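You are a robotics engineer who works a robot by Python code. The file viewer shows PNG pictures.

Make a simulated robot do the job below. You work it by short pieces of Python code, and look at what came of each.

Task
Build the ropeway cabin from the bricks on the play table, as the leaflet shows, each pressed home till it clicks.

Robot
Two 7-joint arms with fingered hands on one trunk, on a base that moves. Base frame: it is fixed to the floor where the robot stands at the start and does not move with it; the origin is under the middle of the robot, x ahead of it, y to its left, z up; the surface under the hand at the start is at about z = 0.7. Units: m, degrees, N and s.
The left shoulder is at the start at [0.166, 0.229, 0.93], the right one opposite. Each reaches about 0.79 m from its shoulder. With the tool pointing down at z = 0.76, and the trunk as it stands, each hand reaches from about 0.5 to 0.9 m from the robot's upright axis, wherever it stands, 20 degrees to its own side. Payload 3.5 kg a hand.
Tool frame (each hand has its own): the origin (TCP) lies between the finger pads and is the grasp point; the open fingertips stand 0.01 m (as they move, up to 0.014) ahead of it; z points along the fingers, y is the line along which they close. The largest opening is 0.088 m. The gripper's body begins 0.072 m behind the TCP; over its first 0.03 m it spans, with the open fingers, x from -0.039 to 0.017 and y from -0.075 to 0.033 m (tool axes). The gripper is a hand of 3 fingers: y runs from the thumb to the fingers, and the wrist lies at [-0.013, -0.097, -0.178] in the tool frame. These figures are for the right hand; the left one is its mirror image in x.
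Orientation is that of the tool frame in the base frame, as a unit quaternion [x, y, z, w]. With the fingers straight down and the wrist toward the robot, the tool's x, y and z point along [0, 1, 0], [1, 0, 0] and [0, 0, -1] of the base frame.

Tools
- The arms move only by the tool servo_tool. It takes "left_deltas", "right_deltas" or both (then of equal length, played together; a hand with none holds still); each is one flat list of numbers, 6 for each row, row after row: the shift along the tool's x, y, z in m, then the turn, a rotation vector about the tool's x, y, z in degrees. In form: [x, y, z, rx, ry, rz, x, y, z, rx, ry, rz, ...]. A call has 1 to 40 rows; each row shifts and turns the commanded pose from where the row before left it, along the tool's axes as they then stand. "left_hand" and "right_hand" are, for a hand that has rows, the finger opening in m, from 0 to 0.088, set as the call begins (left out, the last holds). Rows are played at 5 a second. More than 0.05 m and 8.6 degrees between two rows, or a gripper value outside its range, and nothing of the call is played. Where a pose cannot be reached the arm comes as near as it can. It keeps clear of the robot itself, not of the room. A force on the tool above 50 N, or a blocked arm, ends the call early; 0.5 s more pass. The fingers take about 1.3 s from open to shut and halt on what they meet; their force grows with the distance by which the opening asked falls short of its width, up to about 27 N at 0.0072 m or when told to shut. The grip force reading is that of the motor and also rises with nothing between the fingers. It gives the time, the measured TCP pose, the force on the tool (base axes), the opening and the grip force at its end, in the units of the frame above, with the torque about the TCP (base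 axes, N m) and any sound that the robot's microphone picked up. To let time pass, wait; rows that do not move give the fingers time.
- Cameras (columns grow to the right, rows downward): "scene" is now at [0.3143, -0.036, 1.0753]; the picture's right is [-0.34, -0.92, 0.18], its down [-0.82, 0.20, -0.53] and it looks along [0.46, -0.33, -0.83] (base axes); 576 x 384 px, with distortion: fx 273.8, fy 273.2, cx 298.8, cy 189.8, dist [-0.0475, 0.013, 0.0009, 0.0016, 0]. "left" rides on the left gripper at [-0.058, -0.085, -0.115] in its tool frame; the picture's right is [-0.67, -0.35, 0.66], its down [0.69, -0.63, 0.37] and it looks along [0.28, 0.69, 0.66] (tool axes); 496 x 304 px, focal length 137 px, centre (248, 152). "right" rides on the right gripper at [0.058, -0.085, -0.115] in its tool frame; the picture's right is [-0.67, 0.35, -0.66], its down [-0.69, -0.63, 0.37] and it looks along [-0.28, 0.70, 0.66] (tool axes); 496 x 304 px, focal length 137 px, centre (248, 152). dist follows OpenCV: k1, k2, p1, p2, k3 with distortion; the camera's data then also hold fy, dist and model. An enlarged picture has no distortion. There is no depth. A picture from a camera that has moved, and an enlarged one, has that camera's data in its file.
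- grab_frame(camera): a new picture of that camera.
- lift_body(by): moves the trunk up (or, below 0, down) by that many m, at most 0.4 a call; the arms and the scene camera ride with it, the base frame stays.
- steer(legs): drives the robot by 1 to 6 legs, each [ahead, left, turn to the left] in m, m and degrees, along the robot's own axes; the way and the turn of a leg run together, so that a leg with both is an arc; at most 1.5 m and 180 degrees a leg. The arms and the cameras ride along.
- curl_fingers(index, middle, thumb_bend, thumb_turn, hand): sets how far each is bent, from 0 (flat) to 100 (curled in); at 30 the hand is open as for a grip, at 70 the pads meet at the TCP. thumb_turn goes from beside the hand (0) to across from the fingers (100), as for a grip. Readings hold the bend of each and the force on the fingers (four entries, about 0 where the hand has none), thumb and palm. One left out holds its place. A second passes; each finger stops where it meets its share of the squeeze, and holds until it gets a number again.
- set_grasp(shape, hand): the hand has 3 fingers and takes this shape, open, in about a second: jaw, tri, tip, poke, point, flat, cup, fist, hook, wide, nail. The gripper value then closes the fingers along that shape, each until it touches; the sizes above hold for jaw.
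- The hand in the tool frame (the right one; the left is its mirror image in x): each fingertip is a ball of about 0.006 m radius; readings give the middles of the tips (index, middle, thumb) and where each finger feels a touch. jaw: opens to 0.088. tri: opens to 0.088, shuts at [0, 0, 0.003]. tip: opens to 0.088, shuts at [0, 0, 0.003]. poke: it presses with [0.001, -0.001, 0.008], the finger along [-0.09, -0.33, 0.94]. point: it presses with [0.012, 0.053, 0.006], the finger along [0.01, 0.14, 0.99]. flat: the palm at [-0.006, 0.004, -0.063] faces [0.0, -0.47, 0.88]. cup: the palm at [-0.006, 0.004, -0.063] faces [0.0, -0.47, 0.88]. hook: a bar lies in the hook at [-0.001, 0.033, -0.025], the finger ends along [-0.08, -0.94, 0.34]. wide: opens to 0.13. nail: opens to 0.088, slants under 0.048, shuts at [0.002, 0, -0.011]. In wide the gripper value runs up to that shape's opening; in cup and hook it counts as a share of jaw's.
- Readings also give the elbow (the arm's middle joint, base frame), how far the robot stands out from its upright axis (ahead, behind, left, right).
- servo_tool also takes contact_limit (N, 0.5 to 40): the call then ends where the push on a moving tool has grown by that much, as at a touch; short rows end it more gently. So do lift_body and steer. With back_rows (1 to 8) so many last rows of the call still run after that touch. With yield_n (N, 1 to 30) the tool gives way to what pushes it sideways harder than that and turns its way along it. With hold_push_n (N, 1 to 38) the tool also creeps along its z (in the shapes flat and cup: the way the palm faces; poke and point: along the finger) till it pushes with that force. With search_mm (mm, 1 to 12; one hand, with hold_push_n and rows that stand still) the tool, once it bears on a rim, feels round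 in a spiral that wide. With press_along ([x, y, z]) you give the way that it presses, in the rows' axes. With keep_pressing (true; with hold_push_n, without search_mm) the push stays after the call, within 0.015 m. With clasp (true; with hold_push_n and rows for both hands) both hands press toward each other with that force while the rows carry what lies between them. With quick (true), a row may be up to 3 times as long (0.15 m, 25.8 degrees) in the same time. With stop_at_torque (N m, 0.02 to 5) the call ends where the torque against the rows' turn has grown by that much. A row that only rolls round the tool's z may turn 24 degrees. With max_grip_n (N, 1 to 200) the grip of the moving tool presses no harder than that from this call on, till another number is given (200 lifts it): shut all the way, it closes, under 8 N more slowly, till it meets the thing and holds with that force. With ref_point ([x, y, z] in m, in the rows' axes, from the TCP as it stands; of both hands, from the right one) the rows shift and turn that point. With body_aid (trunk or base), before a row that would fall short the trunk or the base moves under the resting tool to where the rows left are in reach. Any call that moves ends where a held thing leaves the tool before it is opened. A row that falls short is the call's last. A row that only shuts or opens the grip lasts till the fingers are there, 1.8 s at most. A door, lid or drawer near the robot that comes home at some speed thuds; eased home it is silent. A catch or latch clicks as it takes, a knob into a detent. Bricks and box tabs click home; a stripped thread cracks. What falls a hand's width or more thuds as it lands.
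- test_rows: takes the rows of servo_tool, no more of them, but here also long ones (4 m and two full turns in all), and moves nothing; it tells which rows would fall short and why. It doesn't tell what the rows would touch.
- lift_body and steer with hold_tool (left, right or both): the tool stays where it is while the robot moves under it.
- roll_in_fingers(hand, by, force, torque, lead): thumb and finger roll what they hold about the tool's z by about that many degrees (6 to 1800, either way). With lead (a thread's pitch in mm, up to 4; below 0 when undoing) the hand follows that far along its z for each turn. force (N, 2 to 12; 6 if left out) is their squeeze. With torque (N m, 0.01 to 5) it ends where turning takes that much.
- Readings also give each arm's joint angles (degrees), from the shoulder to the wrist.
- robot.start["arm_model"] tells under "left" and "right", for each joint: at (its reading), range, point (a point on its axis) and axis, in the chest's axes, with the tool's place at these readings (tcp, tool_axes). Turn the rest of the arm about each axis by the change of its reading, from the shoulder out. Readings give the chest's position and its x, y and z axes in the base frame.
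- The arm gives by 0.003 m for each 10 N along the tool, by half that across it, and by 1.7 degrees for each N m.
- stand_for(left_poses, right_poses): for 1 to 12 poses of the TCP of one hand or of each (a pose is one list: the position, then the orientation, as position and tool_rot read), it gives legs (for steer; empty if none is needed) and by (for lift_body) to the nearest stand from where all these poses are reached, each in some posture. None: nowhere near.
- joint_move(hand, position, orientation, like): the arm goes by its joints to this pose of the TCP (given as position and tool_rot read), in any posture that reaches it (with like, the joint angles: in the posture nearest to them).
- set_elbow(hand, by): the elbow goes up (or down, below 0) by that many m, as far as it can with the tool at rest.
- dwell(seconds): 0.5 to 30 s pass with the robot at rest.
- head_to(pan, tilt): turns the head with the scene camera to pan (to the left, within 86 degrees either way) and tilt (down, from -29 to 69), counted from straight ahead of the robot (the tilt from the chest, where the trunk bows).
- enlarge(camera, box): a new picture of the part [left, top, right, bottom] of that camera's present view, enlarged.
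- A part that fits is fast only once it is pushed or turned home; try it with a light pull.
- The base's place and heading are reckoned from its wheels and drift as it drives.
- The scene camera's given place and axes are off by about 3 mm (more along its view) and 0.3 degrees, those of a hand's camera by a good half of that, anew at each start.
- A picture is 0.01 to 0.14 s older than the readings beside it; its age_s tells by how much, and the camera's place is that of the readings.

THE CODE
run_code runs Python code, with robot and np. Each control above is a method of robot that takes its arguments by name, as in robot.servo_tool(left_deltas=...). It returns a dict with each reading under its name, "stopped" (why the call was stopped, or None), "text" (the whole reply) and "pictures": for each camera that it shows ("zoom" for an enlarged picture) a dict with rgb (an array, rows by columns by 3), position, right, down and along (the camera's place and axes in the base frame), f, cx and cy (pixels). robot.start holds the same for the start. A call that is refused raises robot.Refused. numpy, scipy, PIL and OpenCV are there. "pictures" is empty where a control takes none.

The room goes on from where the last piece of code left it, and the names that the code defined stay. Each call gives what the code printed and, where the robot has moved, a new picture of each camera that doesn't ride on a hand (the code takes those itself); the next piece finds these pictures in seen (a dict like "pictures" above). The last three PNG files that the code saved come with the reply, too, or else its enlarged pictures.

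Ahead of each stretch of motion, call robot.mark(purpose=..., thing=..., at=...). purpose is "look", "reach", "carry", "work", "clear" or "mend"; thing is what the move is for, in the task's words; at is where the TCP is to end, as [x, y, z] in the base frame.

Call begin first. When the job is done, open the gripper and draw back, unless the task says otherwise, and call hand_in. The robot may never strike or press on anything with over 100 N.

Request:
begin()

```text
The code runs in /workdir/runs/start0.
time_s: 0.0
left_position: [0.4676, 0.0019, 1.0259]
left_tool_rot: [0.707, 0.707, 0.0, -0.001]
left_ft_force: [0.5, -0.7, -0.7]
left_moment: [-0.04, 0.02, -0.02]
left_opening: 0.0878
left_gripper_force: 0.0
left_shape: jaw
left_bend: [30.0, 30.0, 30.0, 97.0]
left_finger forces: [0.1, 0.1, 0.1, 0.0, 0.0, 0.1]
left_fingertips: [[-0.0055, 0.0488, 0.0024], [0.0093, 0.0497, 0.0031], [-0.0004, -0.0502, 0.0014]]
left_joint angles: [168.7, 53.3, -84.9, 105.5, 143.1, -113.0, 124.0]
left_elbow: [0.3442, 0.2984, 1.1643]
right_position: [0.3953, -0.42, 0.9969]
right_tool_rot: [0.708, 0.707, 0.0, 0.0]
right_ft_force: [0.3, -0.3, -0.2]
right_moment: [-0.02, -0.01, -0.01]
right_opening: 0.0874
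right_gripper_force: 0.0
right_shape: jaw
right_bend: [30.0, 30.0, 30.0, 97.0]
right_finger forces: [0.0, 0.0, 0.1, 0.0, 0.1, 0.1]
right_fingertips: [[0.0045, 0.0494, 0.0027], [-0.0095, 0.0506, 0.0023], [-0.0004, -0.0499, 0.0007]]
right_joint angles: [101.1, 147.2, -41.6, 117.6, 153.9, -92.2, 40.1]
right_elbow: [0.0446, -0.4689, 1.0464]
trunk travel left (down, up): [-0.025, 0.43]
robot x, y, heading: [0.0018, 0.0012, 0.0]
stands out: [0.531, 0.25, 0.351, 0.542]
chest position: [0.1124, -0.0005, 0.9156]
chest axes: [[0.8845, 0.0006, -0.4665], [0.0, 1.0, 0.0013], [0.4665, -0.0011, 0.8845]]
head pan, tilt: [-22.6, 31.2]
at 0 s; pictures: scene
```

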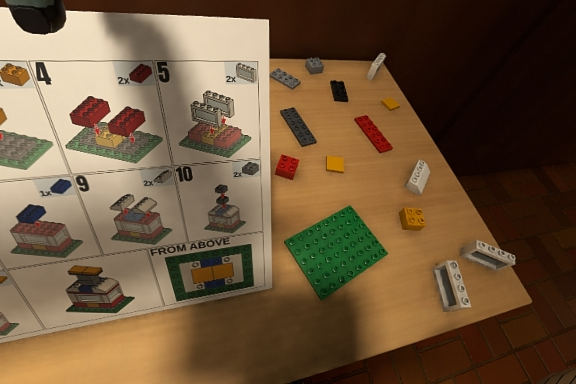

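```python
import json
print({k:(v if k not in ('pictures',) else None) for k,v in robot.start.items()})
p=robot.start['pictures']
for k,v in p.items():
    print(k,{a:(b if a!='rgb' else b.shape) for a,b in v.items()})
r=robot.enlarge(camera='scene',box=[0,40,280,226])
print(r['text'])
print({a:(b if a!='rgb' else b.shape) for a,b in r['pictures']['zoom'].items()})
r=robot.enlarge(camera='scene',box=[0,160,280,346])
r=robot.enlarge(camera='scene',box=[260,40,540,330])
```

```text
{'stopped': None, 'text': 'time_s: 0.0\nleft_position: [0.4676, 0.0019, 1.0259]\nleft_tool_rot: [0.707, 0.707, 0.0, -0.001]\nleft_ft_force: [0.5, -0.7, -0.7]\nleft_moment: [-0.04, 0.02, -0.02]\nleft_opening: 0.0878\nleft_gripper_force: 0.0\nleft_shape: jaw\nleft_bend: [30.0, 30.0, 30.0, 97.0]\nleft_finger forces: [0.1, 0.1, 0.1, 0.0, 0.0, 0.1]\nleft_fingertips: [[-0.0055, 0.0488, 0.0024], [0.0093, 0.0497, 0.0031], [-0.0004, -0.0502, 0.0014]]\nleft_joint angles: [168.7, 53.3, -84.9, 105.5, 143.1, -113.0, 124.0]\nleft_elbow: [0.3442, 0.2984, 1.1643]\nright_position: [0.3953, -0.42, 0.9969]\nright_tool_rot: [0.708, 0.707, 0.0, 0.0]\nright_ft_force: [0.3, -0.3, -0.2]\nright_moment: [-0.02, -0.01, -0.01]\nright_opening: 0.0874\nright_gripper_force: 0.0\nright_shape: jaw\nright_bend: [30.0, 30.0, 30.0, 97.0]\nright_finger forces: [0.0, 0.0, 0.1, 0.0, 0.1, 0.1]\nright_fingertips: [[0.0045, 0.0494, 0.0027], [-0.0095, 0.0506, 0.0023], [-0.0004, -0.0499, 0.0007]]\nright_joint angles: [101.1, 147.2, -41.6, 117.6, 153.9, -92.2, 40.1]\nright_elbow: [0.0446, -0.4689, 1.0464]\ntrunk travel left (down, up): [-0.025, 0.43]\nrobot x, y, heading: [0.0018, 0.0012, 0.0]\nstands out: [0.531, 0.25, 0.351, 0.542]\nchest position: [0.1124, -0.0005, 0.9156]\nchest axes: [[0.8845, 0.0006, -0.4665], [0.0, 1.0, 0.0013], [0.4665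, -0.0011, 0.8845]]\nhead pan, tilt: [-22.6, 31.2]', 'time_s': 0.0, 'left_position': [0.4676, 0.0019, 1.0259], 'left_tool_rot': [0.707, 0.707, 0.0, -0.001], 'left_ft_force': [0.5, -0.7, -0.7], 'left_moment': [-0.04, 0.02, -0.02], 'left_opening': 0.0878, 'left_gripper_force': 0.0, 'left_shape': 'jaw', 'left_bend': [30.0, 30.0, 30.0, 97.0], 'left_finger forces': [0.1, 0.1, 0.1, 0.0, 0.0, 0.1], 'left_fingertips': [[-0.0055, 0.0488, 0.0024], [0.0093, 0.0497, 0.0031], [-0.0004, -0.0502, 0.0014]], 'left_joint angles': [168.7, 53.3, -84.9, 105.5, 143.1, -113.0, 124.0], 'left_elbow': [0.3442, 0.2984, 1.1643], 'right_position': [0.3953, -0.42, 0.9969], 'right_tool_rot': [0.708, 0.707, 0.0, 0.0], 'right_ft_force': [0.3, -0.3, -0.2], 'right_moment': [-0.02, -0.01, -0.01], 'right_opening': 0.0874, 'right_gripper_force': 0.0, 'right_shape': 'jaw', 'right_bend': [30.0, 30.0, 30.0, 97.0], 'right_finger forces': [0.0, 0.0, 0.1, 0.0, 0.1, 0.1], 'right_fingertips': [[0.0045, 0.0494, 0.0027], [-0.0095, 0.0506, 0.0023], [-0.0004, -0.0499, 0.0007]], 'right_joint angles': [101.1, 147.2, -41.6, 117.6, 153.9, -92.2, 40.1], 'right_elbow': [0.0446, -0.4689, 1.0464], 'trunk travel left (down, up)': [-0.025, 0.43], 'robot x, y, heading': [0.0018, 0.0012, 0.0], 'stands out': [0.531, 0.25, 0.351, 0.542], 'chest position': [0.1124, -0.0005, 0.9156], 'chest axes': [[0.8845, 0.0006, -0.4665], [0.0, 1.0, 0.0013], [0.4665, -0.0011, 0.8845]], 'head pan, tilt': [-22.6, 31.2], 'pictures': None, 'arm_model': {'left': {'at': [168.68, 53.25, -84.88, 105.46, 143.09, -113.02, 123.97], 'range': [[-66.0, 170.0], [-23.0, 147.0], [-147.0, 147.0], [2.0, 144.0], [-164.0, 164.0], [-164.0, 164.0], [-172.0, 172.0]], 'point': [[0.036, 0.1742, -0.0003], [0.0398, 0.2299, 0.0373], [0.0538, 0.2597, 0.1214], [0.0872, 0.3018, 0.3273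], [0.0902, 0.2124, 0.3621], [0.0869, 0.0185, 0.3755], [0.1368, 0.0185, 0.3522]], 'axis': [[0.0007, -0.9557, -0.2944], [-0.9814, -0.0572, 0.1835], [-0.155, -0.3291, -0.9315], [0.9876, -0.0272, -0.1547], [0.0166, 0.9975, -0.0691], [-0.7567, 0.4836, -0.4399], [-0.9061, 0.0012, 0.423]], 'slides': [False, False, False, False, False, False, False], 'tcp': [0.2559, 0.0056, 0.2639], 'tool_axes': [[0.0006, 1.0, -0.0016], [0.8831, 0.0002, 0.4691], [0.4691, -0.0017, -0.8831]]}, 'right': {'at': [101.13, 147.2, -41.59, 117.63, 153.92, -92.17, 40.14], 'range': [[-66.0, 170.0], [-23.0, 147.0], [-147.0, 147.0], [2.0, 144.0], [-164.0, 164.0], [-164.0, 164.0], [-172.0, 172.0]], 'point': [[0.0358, -0.1719, 0.0001], [0.0552, -0.2322, 0.0229], [-0.0019, -0.3016, 0.0325], [-0.1249, -0.4681, 0.0815], [-0.0812, -0.4704, 0.1668], [0.0361, -0.4289, 0.3161], [0.086, -0.4289, 0.2929]], 'axis': [[-0.0018, -0.955, 0.2966], [0.1967, -0.2911, -0.9362], [-0.6318, -0.7679, 0.106], [-0.6914, 0.6201, 0.3709], [0.6036, 0.2135, 0.7682], [0.6884, -0.6629, 0.2945], [0.9062, -0.0014, -0.423]], 'slides': [False, False, False, False, False, False, False], 'tcp': [0.2051, -0.4165, 0.2046], 'tool_axes': [[0.0014, 1.0, -0.0004], [0.8831, -0.0011, 0.4692], [0.4692, -0.001, -0.8831]]}}}
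scene {'position': array([ 0.3143, -0.036 ,  1.0753]), 'right': array([-0.3403, -0.9232,  0.1783]), 'down': array([-0.8224,  0.2003, -0.5326]), 'along': array([ 0.456 , -0.3279, -0.8274]), 'f': 273.8, 'cx': 298.8, 'cy': 189.8, 'fy': 273.2, 'dist': array([-0.0475,  0.013 ,  0.0009,  0.0016,  0.    ]), 'model': 'radial', 'age_s': 0.037, 'rgb': (384, 576, 3)}
right {'position': array([ 0.3091, -0.3617,  1.1131]), 'right': array([ 0.3491, -0.6707,  0.6545]), 'down': array([-0.6306, -0.6848, -0.3652]), 'along': array([ 0.6931, -0.2853, -0.662 ]), 'f': 136.9, 'cx': 248.0, 'cy': 152.0, 'age_s': 0.024, 'rgb': (304, 496, 3)}
left {'position': array([ 0.3836, -0.0555,  1.143 ]), 'right': array([-0.35  , -0.6702, -0.6545]), 'down': array([-0.6315,  0.6849, -0.3636]), 'along': array([ 0.6919,  0.286 , -0.6629]), 'f': 136.9, 'cx': 248.0, 'cy': 152.0, 'age_s': 0.027, 'rgb': (304, 496, 3)}
1.95 times; it has an f, cx and cy of its own
{'position': array([ 0.3143, -0.036 ,  1.0753]), 'right': array([-0.3403, -0.9232,  0.1783]), 'down': array([-0.8224,  0.2003, -0.5326]), 'along': array([ 0.456 , -0.3279, -0.8274]), 'f': 533.4, 'cx': 612.6, 'cy': 309.3, 'age_s': 0.037, 'rgb': (384, 576, 3)}
at 0 s; pictures: 002_zoom.png, 003_zoom.png, 004_zoom.png
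```

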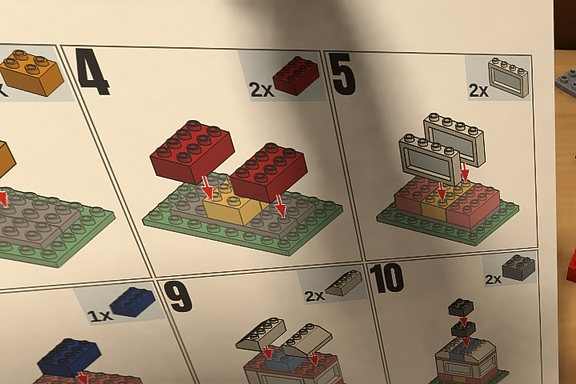

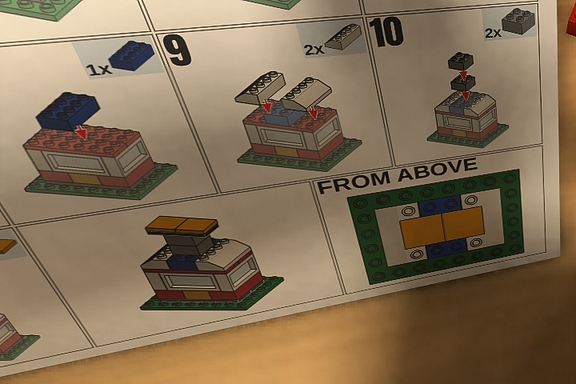

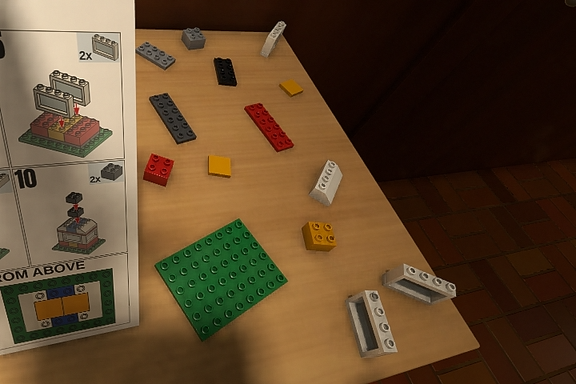

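```python
import pickle
from PIL import Image
PIC={}
def save(rgb,name,scale=1):
    im=Image.fromarray(np.asarray(rgb).astype(np.uint8))
    if scale!=1: im=im.resize((int(im.width*scale),int(im.height*scale)),Image.LANCZOS)
    im.save(name)
PIC['s0']=robot.start['pictures']['scene']
save(robot.start['pictures']['left']['rgb'],'l0.png',2)
save(robot.start['pictures']['right']['rgb'],'r0.png',2)
robot.mark(purpose='look',thing='leaflet',at=[0.4676,0.0019,1.0259])
r=robot.head_to(pan=15,tilt=28)
print(r['text'])
```

```text
time_s: 1.4
left_position: [0.4673, 0.0016, 1.0258]
left_tool_rot: [0.707, 0.707, 0.0, -0.001]
left_ft_force: [0.3, 0.3, -0.2]
left_moment: [0.03, -0.03, -0.02]
left_opening: 0.0878
left_gripper_force: 0.0
left_shape: jaw
left_bend: [30.0, 30.0, 30.0, 97.0]
left_finger forces: [0.0, 0.1, 0.0, 0.0, 0.2, 0.0]
left_fingertips: [[-0.0055, 0.0488, 0.0024], [0.0093, 0.0497, 0.0031], [-0.0004, -0.0502, 0.0014]]
left_joint angles: [168.7, 53.2, -84.9, 105.4, 143.2, -113.1, 124.0]
left_elbow: [0.3442, 0.2984, 1.1643]
right_position: [0.3951, -0.4201, 0.9972]
right_tool_rot: [0.708, 0.707, 0.0, -0.001]
right_ft_force: [0.5, -0.4, -0.3]
right_moment: [0.01, 0.01, 0.03]
right_opening: 0.0874
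right_gripper_force: 0.0
right_shape: jaw
right_bend: [30.0, 30.0, 30.0, 97.0]
right_finger forces: [0.0, 0.1, 0.0, 0.0, 0.0, 0.0]
right_fingertips: [[0.0045, 0.0494, 0.0027], [-0.0095, 0.0506, 0.0023], [-0.0004, -0.0499, 0.0007]]
right_joint angles: [101.1, 147.2, -41.5, 117.5, 154.1, -92.3, 40.1]
right_elbow: [0.0446, -0.4689, 1.0464]
trunk travel left (down, up): [-0.025, 0.43]
robot x, y, heading: [0.0018, 0.0012, 0.0]
stands out: [0.531, 0.25, 0.35, 0.542]
chest position: [0.1124, -0.0004, 0.9156]
chest axes: [[0.8845, 0.0006, -0.4665], [0.0, 1.0, 0.0012], [0.4665, -0.0011, 0.8845]]
head pan, tilt: [15.0, 27.9]
at 1 s; pictures: scene, l0.png, r0.png
```

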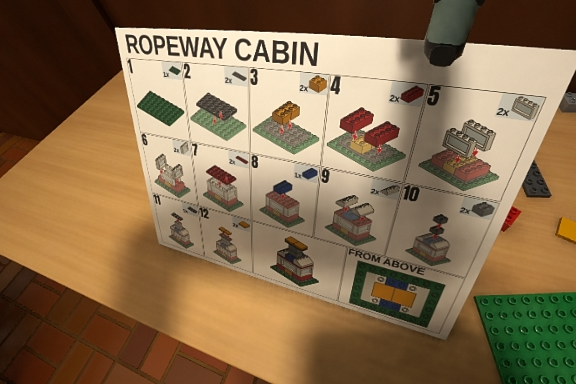

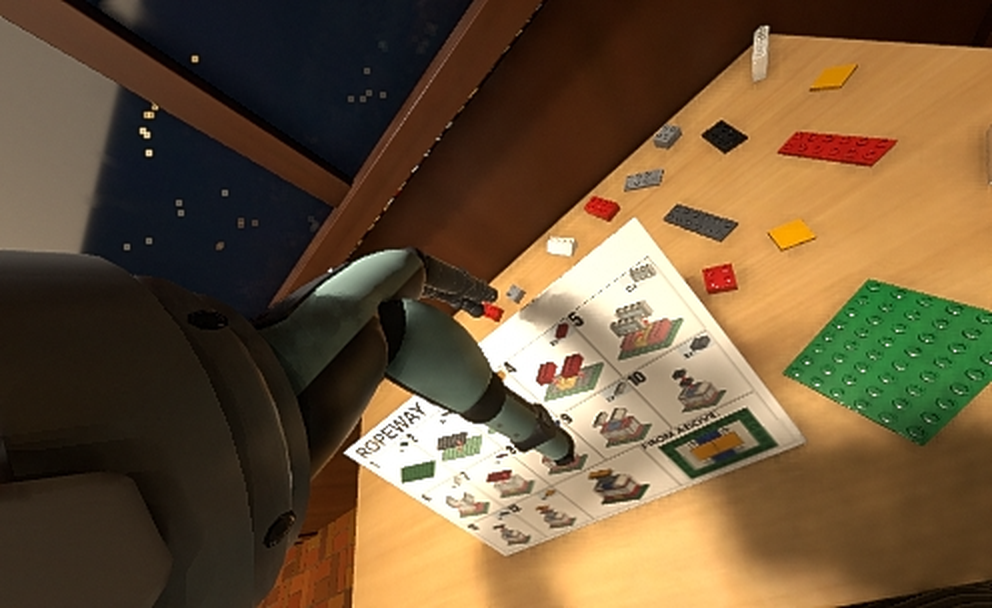

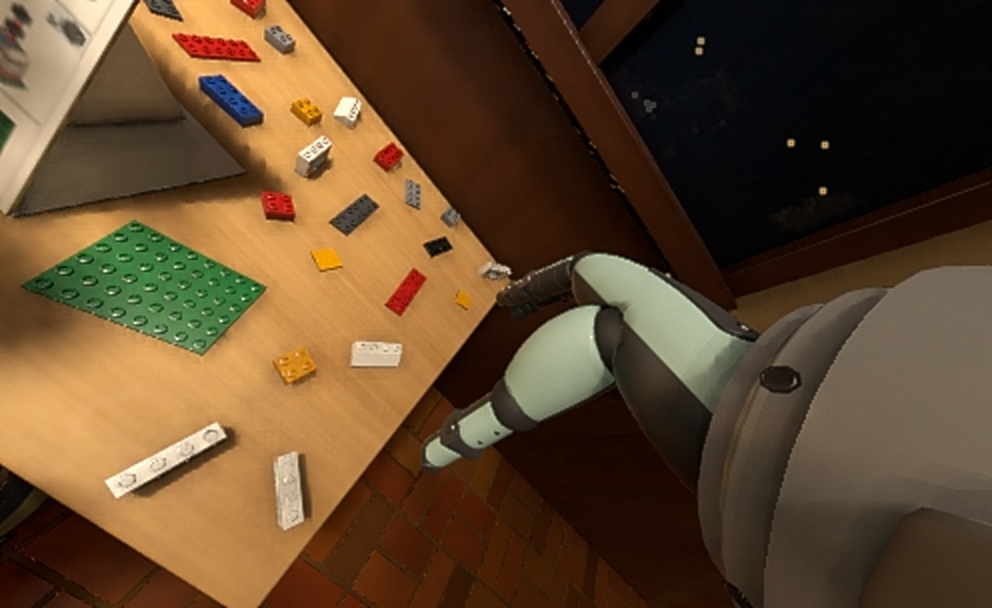

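```python
PIC['s1']=seen['scene']
def zoom(cam,box,name=None):
    r=robot.enlarge(camera=cam,box=[int(b) for b in box])
    z=r['pictures']['zoom']
    if name: PIC[name]=z
    return z
def mosaic(zs,name,cols=2,scale=1):
    h=max(z['rgb'].shape[0] for z in zs); w=max(z['rgb'].shape[1] for z in zs)
    rows=(len(zs)+cols-1)//cols
    M=np.zeros((h*rows,w*cols,3),np.uint8)
    for i,z in enumerate(zs):
        a=z['rgb']; M[(i//cols)*h:(i//cols)*h+a.shape[0],(i%cols)*w:(i%cols)*w+a.shape[1]]=a
    save(M,name,scale)
zs=[zoom('scene',b) for b in ([120,55,240,135],[170,58,290,140],[240,65,360,160],[310,70,450,180])]
mosaic(zs,'m1.png')
zs=[zoom('scene',b) for b in ([405,80,555,195],[125,130,225,205],[180,135,290,215],[240,155,350,235])]
mosaic(zs,'m2.png')
zs=[zoom('scene',b) for b in ([305,170,425,250],[385,180,520,275],[140,190,236,254],[185,200,281,268])]
mosaic(zs,'m3.png')
```

```text
at 1 s; pictures: m1.png, m2.png, m3.png
```

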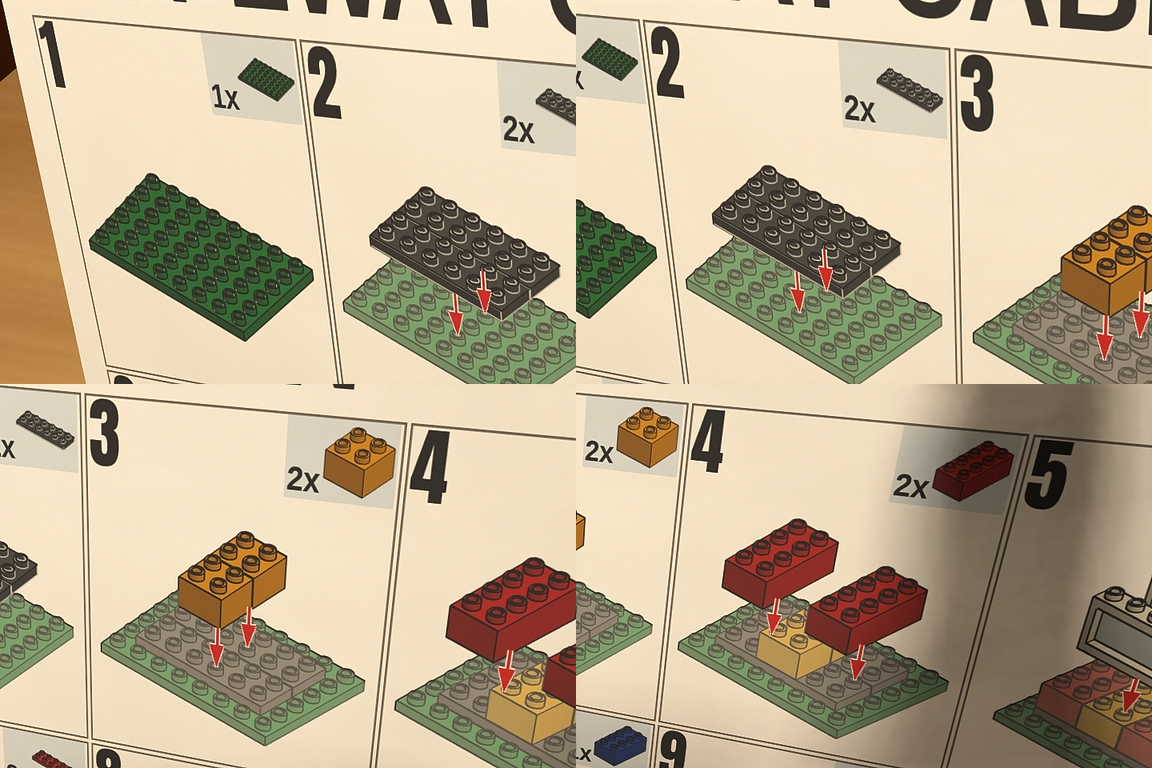

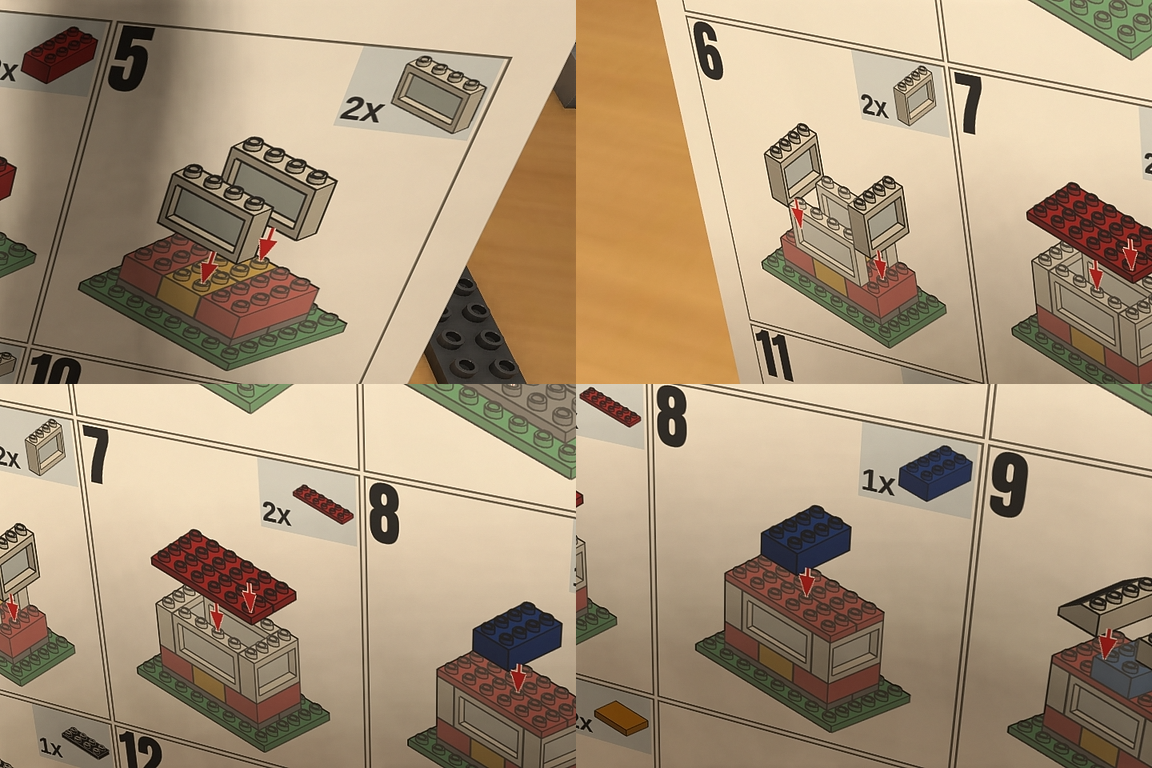

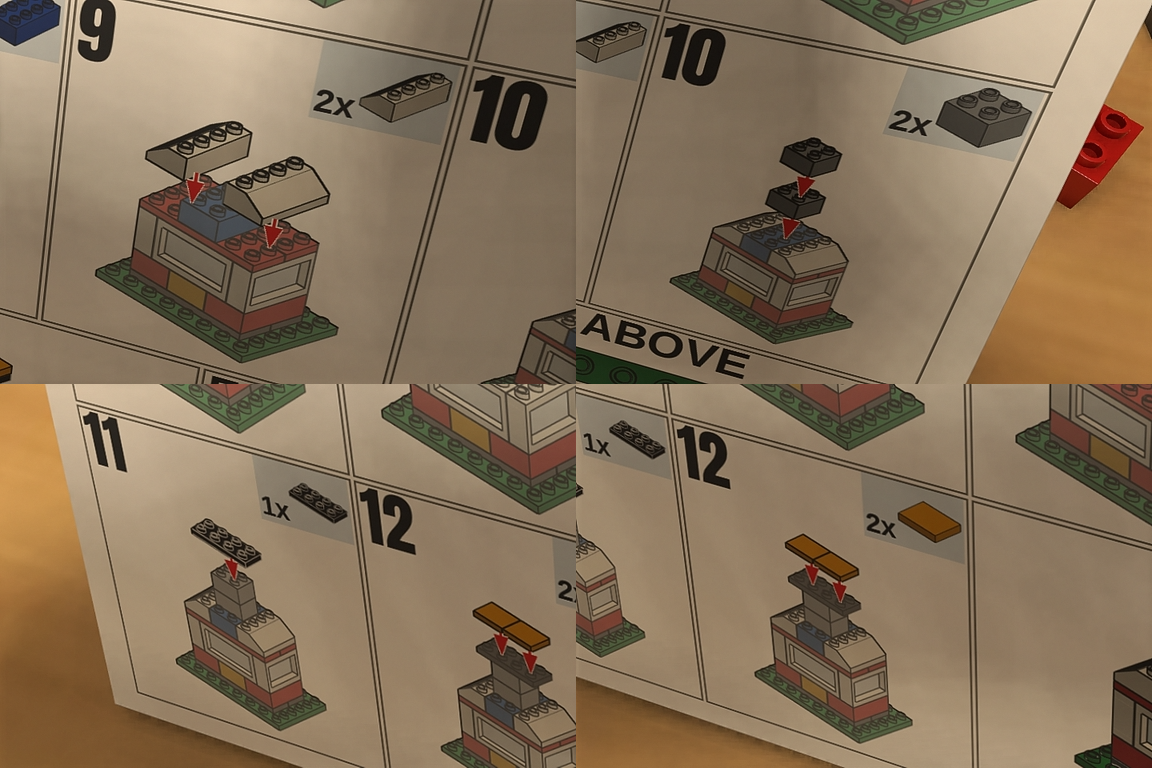

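```python
import cv2
def Kof(c): return np.array([[c['f'],0,c['cx']],[0,c.get('fy',c['f']),c['cy']],[0,0,1.]])
def Rof(c): return np.array([c['right'],c['down'],c['along']],float)
def ray(c,uv):
    uv=np.asarray(uv,float).reshape(-1,1,2)
    d=c.get('dist',None)
    n=cv2.undistortPoints(uv,Kof(c),None if d is None else np.asarray(d,float)).reshape(-1,2)
    v=np.c_[n,np.ones(len(n))]@Rof(c)
    return v/np.linalg.norm(v,axis=1)[:,None]
def onz(c,uv,z):
    v=ray(c,uv); p=np.asarray(c['position'],float)
    t=(z-p[2])/v[:,2]
    return p+v*t[:,None]
def proj(c,P):
    P=np.asarray(P,float).reshape(-1,3)
    q=(P-np.asarray(c['position']))@Rof(c).T
    x=q[:,0]/q[:,2]; y=q[:,1]/q[:,2]
    d=c.get('dist',None)
    if d is not None:
        k1,k2,p1,p2,k3=d; r2=x*x+y*y
        f=1+k1*r2+k2*r2*r2+k3*r2**3
        x,y=x*f+2*p1*x*y+p2*(r2+2*x*x), y*f+p1*(r2+2*y*y)+2*p2*x*y
    return np.c_[c['f']*x+c['cx'],c.get('fy',c['f'])*y+c['cy']]
def tri(obs):
    A=np.zeros((3,3));b=np.zeros(3)
    for c,uv in obs:
        v=ray(c,uv)[0];M=np.eye(3)-np.outer(v,v);A+=M;b+=M@np.asarray(c['position'])
    P=np.linalg.solve(A,b)
    return P,[np.round(proj(c,P)[0]-np.asarray(uv),1) for c,uv in obs]
s0=PIC['s0'];s1=PIC['s1'];L0=robot.start['pictures']['left'];R0=robot.start['pictures']['right']
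print({a:b for a,b in s1.items() if a!='rgb'})
print('TR',tri([(s0,(268,19)),(L0,(637/2,218/2))]))
print('BR',tri([(s0,(271,288)),(s1,(446,339)),(L0,(805/2,441/2))]))
print('TL',tri([(s1,(115,27)),(L0,(343/2,454/2))]))
print('BL',tri([(s1,(159,244)),(L0,(507/2,555/2))]))
print('plate corners',tri([(s0,(284,239)),(L0,(783/2,372/2)),(R0,(22/2,287/2))]),tri([(s0,(349,205)),(L0,(868/2,279/2)),(R0,(135/2,220/2))]))
print(onz(s0,[(284,239),(349,205),(387,253),(322,298)],0.706))
print('table corners',onz(s0,[(532,304),(391,60)],0.7))
tiles=[]
for y in range(20,340,56):
    for x in range(105,576,88):
        x=min(x,480);
        tiles.append(zoom('scene',[x,y,x+96,y+64]))
PIC['leaf_tiles']=tiles
print(len(tiles))
```

```text
{'position': array([0.3213, 0.0223, 1.0776]), 'right': array([ 0.2294, -0.9656, -0.1222]), 'down': array([-0.8121, -0.1207, -0.5709]), 'along': array([ 0.5365,  0.2302, -0.8119]), 'f': 273.8, 'cx': 298.8, 'cy': 189.8, 'fy': 273.2, 'dist': array([-0.0475,  0.013 ,  0.0009,  0.0016,  0.    ]), 'model': 'radial', 'age_s': 0.038}
TR (array([ 0.52054784, -0.10750014,  0.97242308]), [array([1.1, 0.1]), array([-0.6,  0.4])])
BR (array([ 0.3806857 , -0.08885964,  0.72250333]), [array([-1.5, -0. ]), array([2.5, 3.2]), array([-1.5, -0.9])])
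TL (array([0.568899  , 0.29831316, 0.97274043]), [array([-0.6, -0.4]), array([ 0.3, -0.1])])
BL (array([0.42434714, 0.30847013, 0.72569693]), [array([0.9, 0.6]), array([-0.5,  0.1])])
plate corners (array([ 0.40288517, -0.13478179,  0.71539158]), [array([12.5, 23.6]), array([19.4, 10.4]), array([ 39.7, -27.5])]) (array([ 0.42131684, -0.19262334,  0.81828868]), [array([4.3, 0.1]), array([11.2, 12.7]), array([17.7, -6.1])])
[[ 0.44337762 -0.13167822  0.706     ]
 [ 0.47010806 -0.25378938  0.706     ]
 [ 0.37819633 -0.27580383  0.706     ]
 [ 0.35010861 -0.15372148  0.706     ]]
table corners [[ 0.2326393  -0.47412427  0.7       ]
 [ 0.85693049 -0.58072356  0.7       ]]
36
at 1 s; pictures: 052_zoom.png, 053_zoom.png, 054_zoom.png
```

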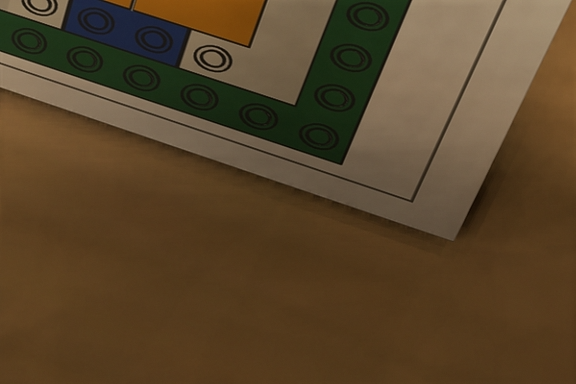

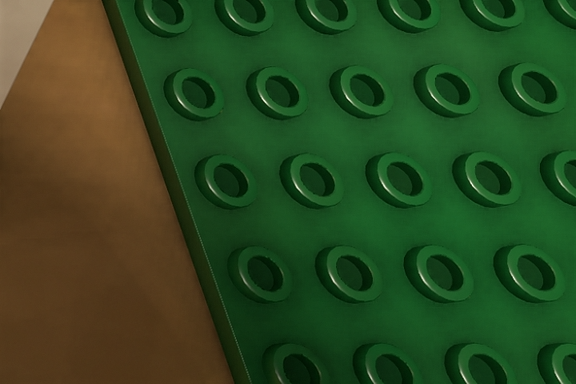

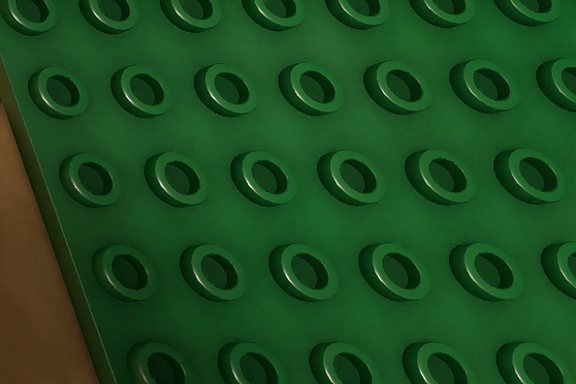

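```python
TR=np.array([0.5205,-0.1075,0.9724]);TL=np.array([0.5689,0.2983,0.9727]);BL=np.array([0.4243,0.3085,0.7257]);BR=np.array([0.3807,-0.0889,0.7225])
W,H=2800,2000
u,v=np.meshgrid(np.linspace(0,1,W),np.linspace(0,1,H))
P=(TL*(1-u[...,None])+TR*u[...,None])*(1-v[...,None])+(BL*(1-u[...,None])+BR*u[...,None])*v[...,None]
out=np.zeros((H,W,3),np.uint8)
for t in tiles:
    q=proj(t,P.reshape(-1,3)).reshape(H,W,2).astype(np.float32)
    m=(q[...,0]>2)&(q[...,0]<573)&(q[...,1]>2)&(q[...,1]<381)
    w=cv2.remap(t['rgb'],q[...,0],q[...,1],cv2.INTER_CUBIC)
    out[m]=w[m]
# flatten illumination
g=out.astype(np.float32)
bg=cv2.GaussianBlur(cv2.dilate(cv2.resize(g,(280,200),interpolation=cv2.INTER_AREA),np.ones((25,25))),(0,0),8)
bg=cv2.resize(bg,(W,H))
flat=np.clip(g/(bg+1)*245,0,255).astype(np.uint8)
save(flat[200:900,0:1700],'a.png');save(flat[750:1450,0:1700],'b.png');save(flat[1330:2000,0:2800],'c.png',0.7)
Image.fromarray(flat).save('leaf.jpg')
```

```text
at 1 s; pictures: a.png, b.png, c.png
```

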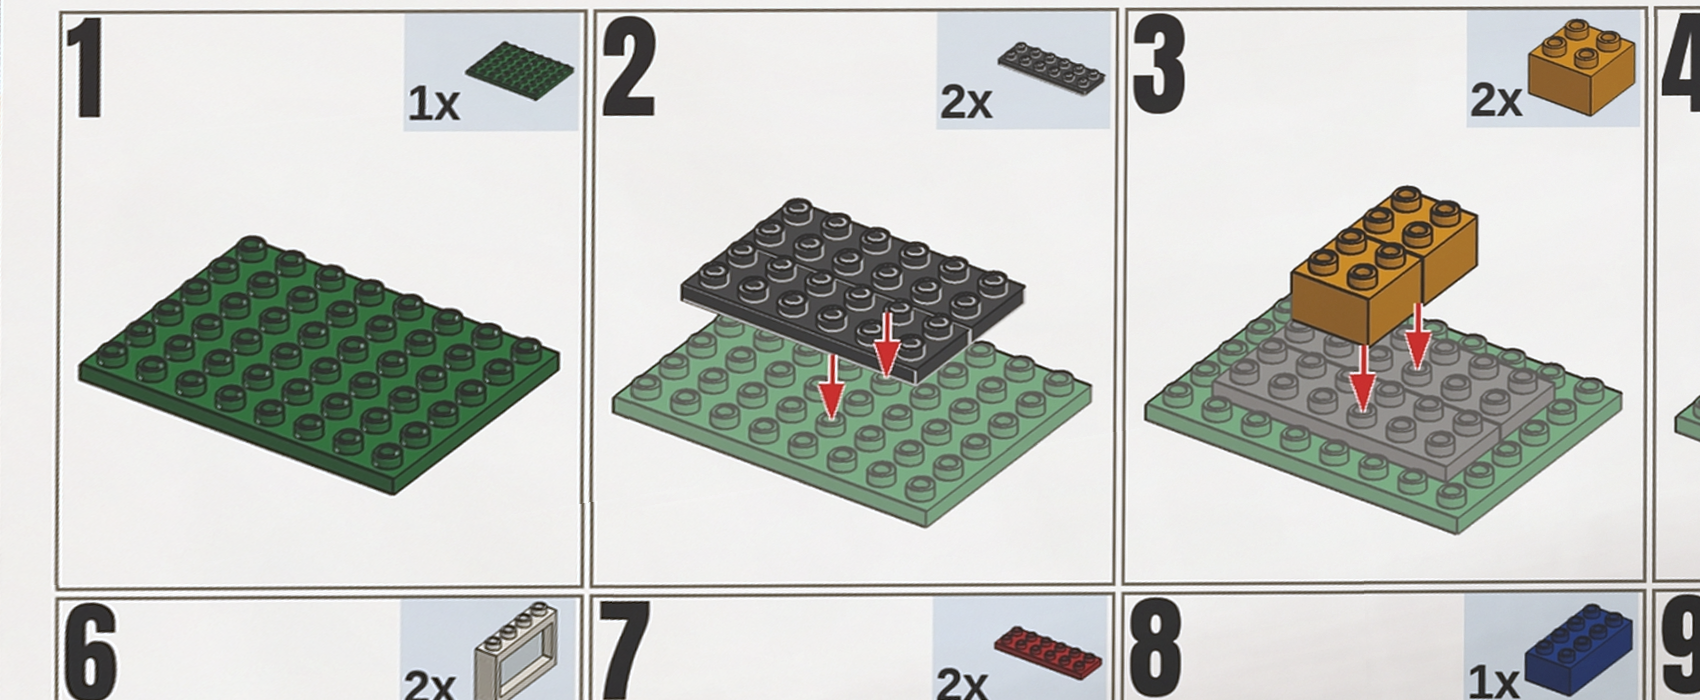

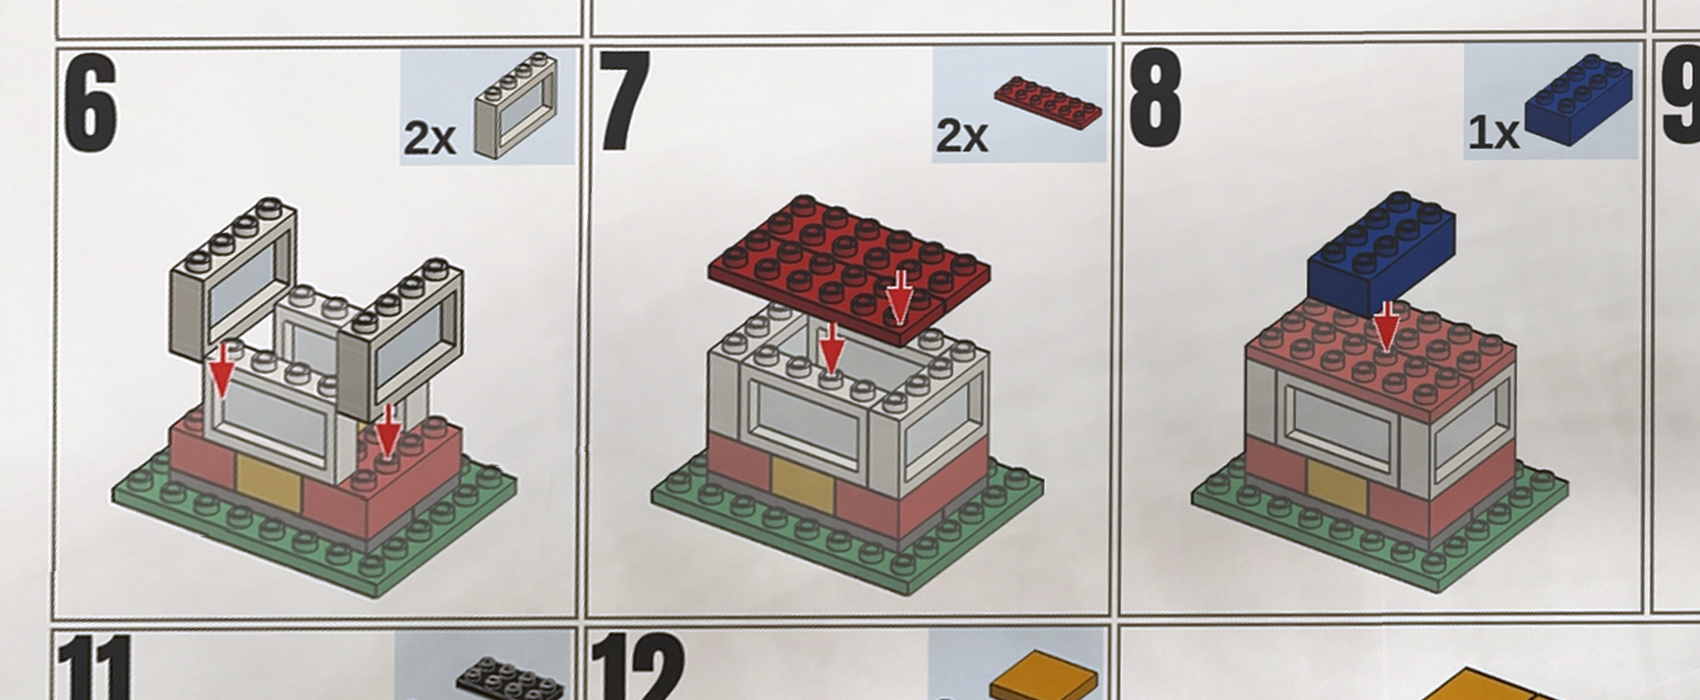

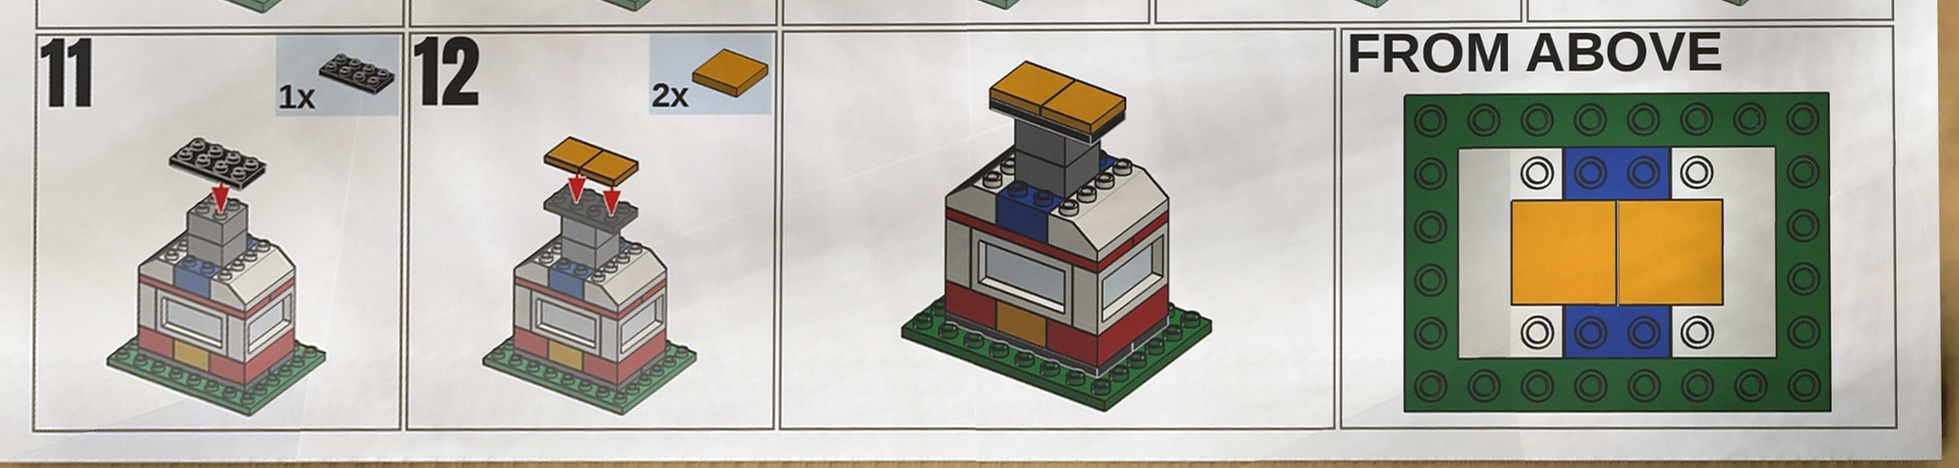

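```python
save(flat[180:1400,1620:2760],'a.png',1.2)
zs=[zoom('right',b) for b in ([50,0,170,74],[120,30,240,104],[150,70,270,144],[0,90,150,182])]
PIC['Rz0']=zs
mosaic(zs,'m1.png',scale=1.5)
zs=[zoom('left',b) for b in ([230,90,350,164],[290,50,410,124],[360,5,480,79],[330,100,496,230])]
PIC['Lz0']=zs
mosaic(zs,'m2.png',scale=1.5)
```

```text
at 1 s; pictures: a.png, m1.png, m2.png
```

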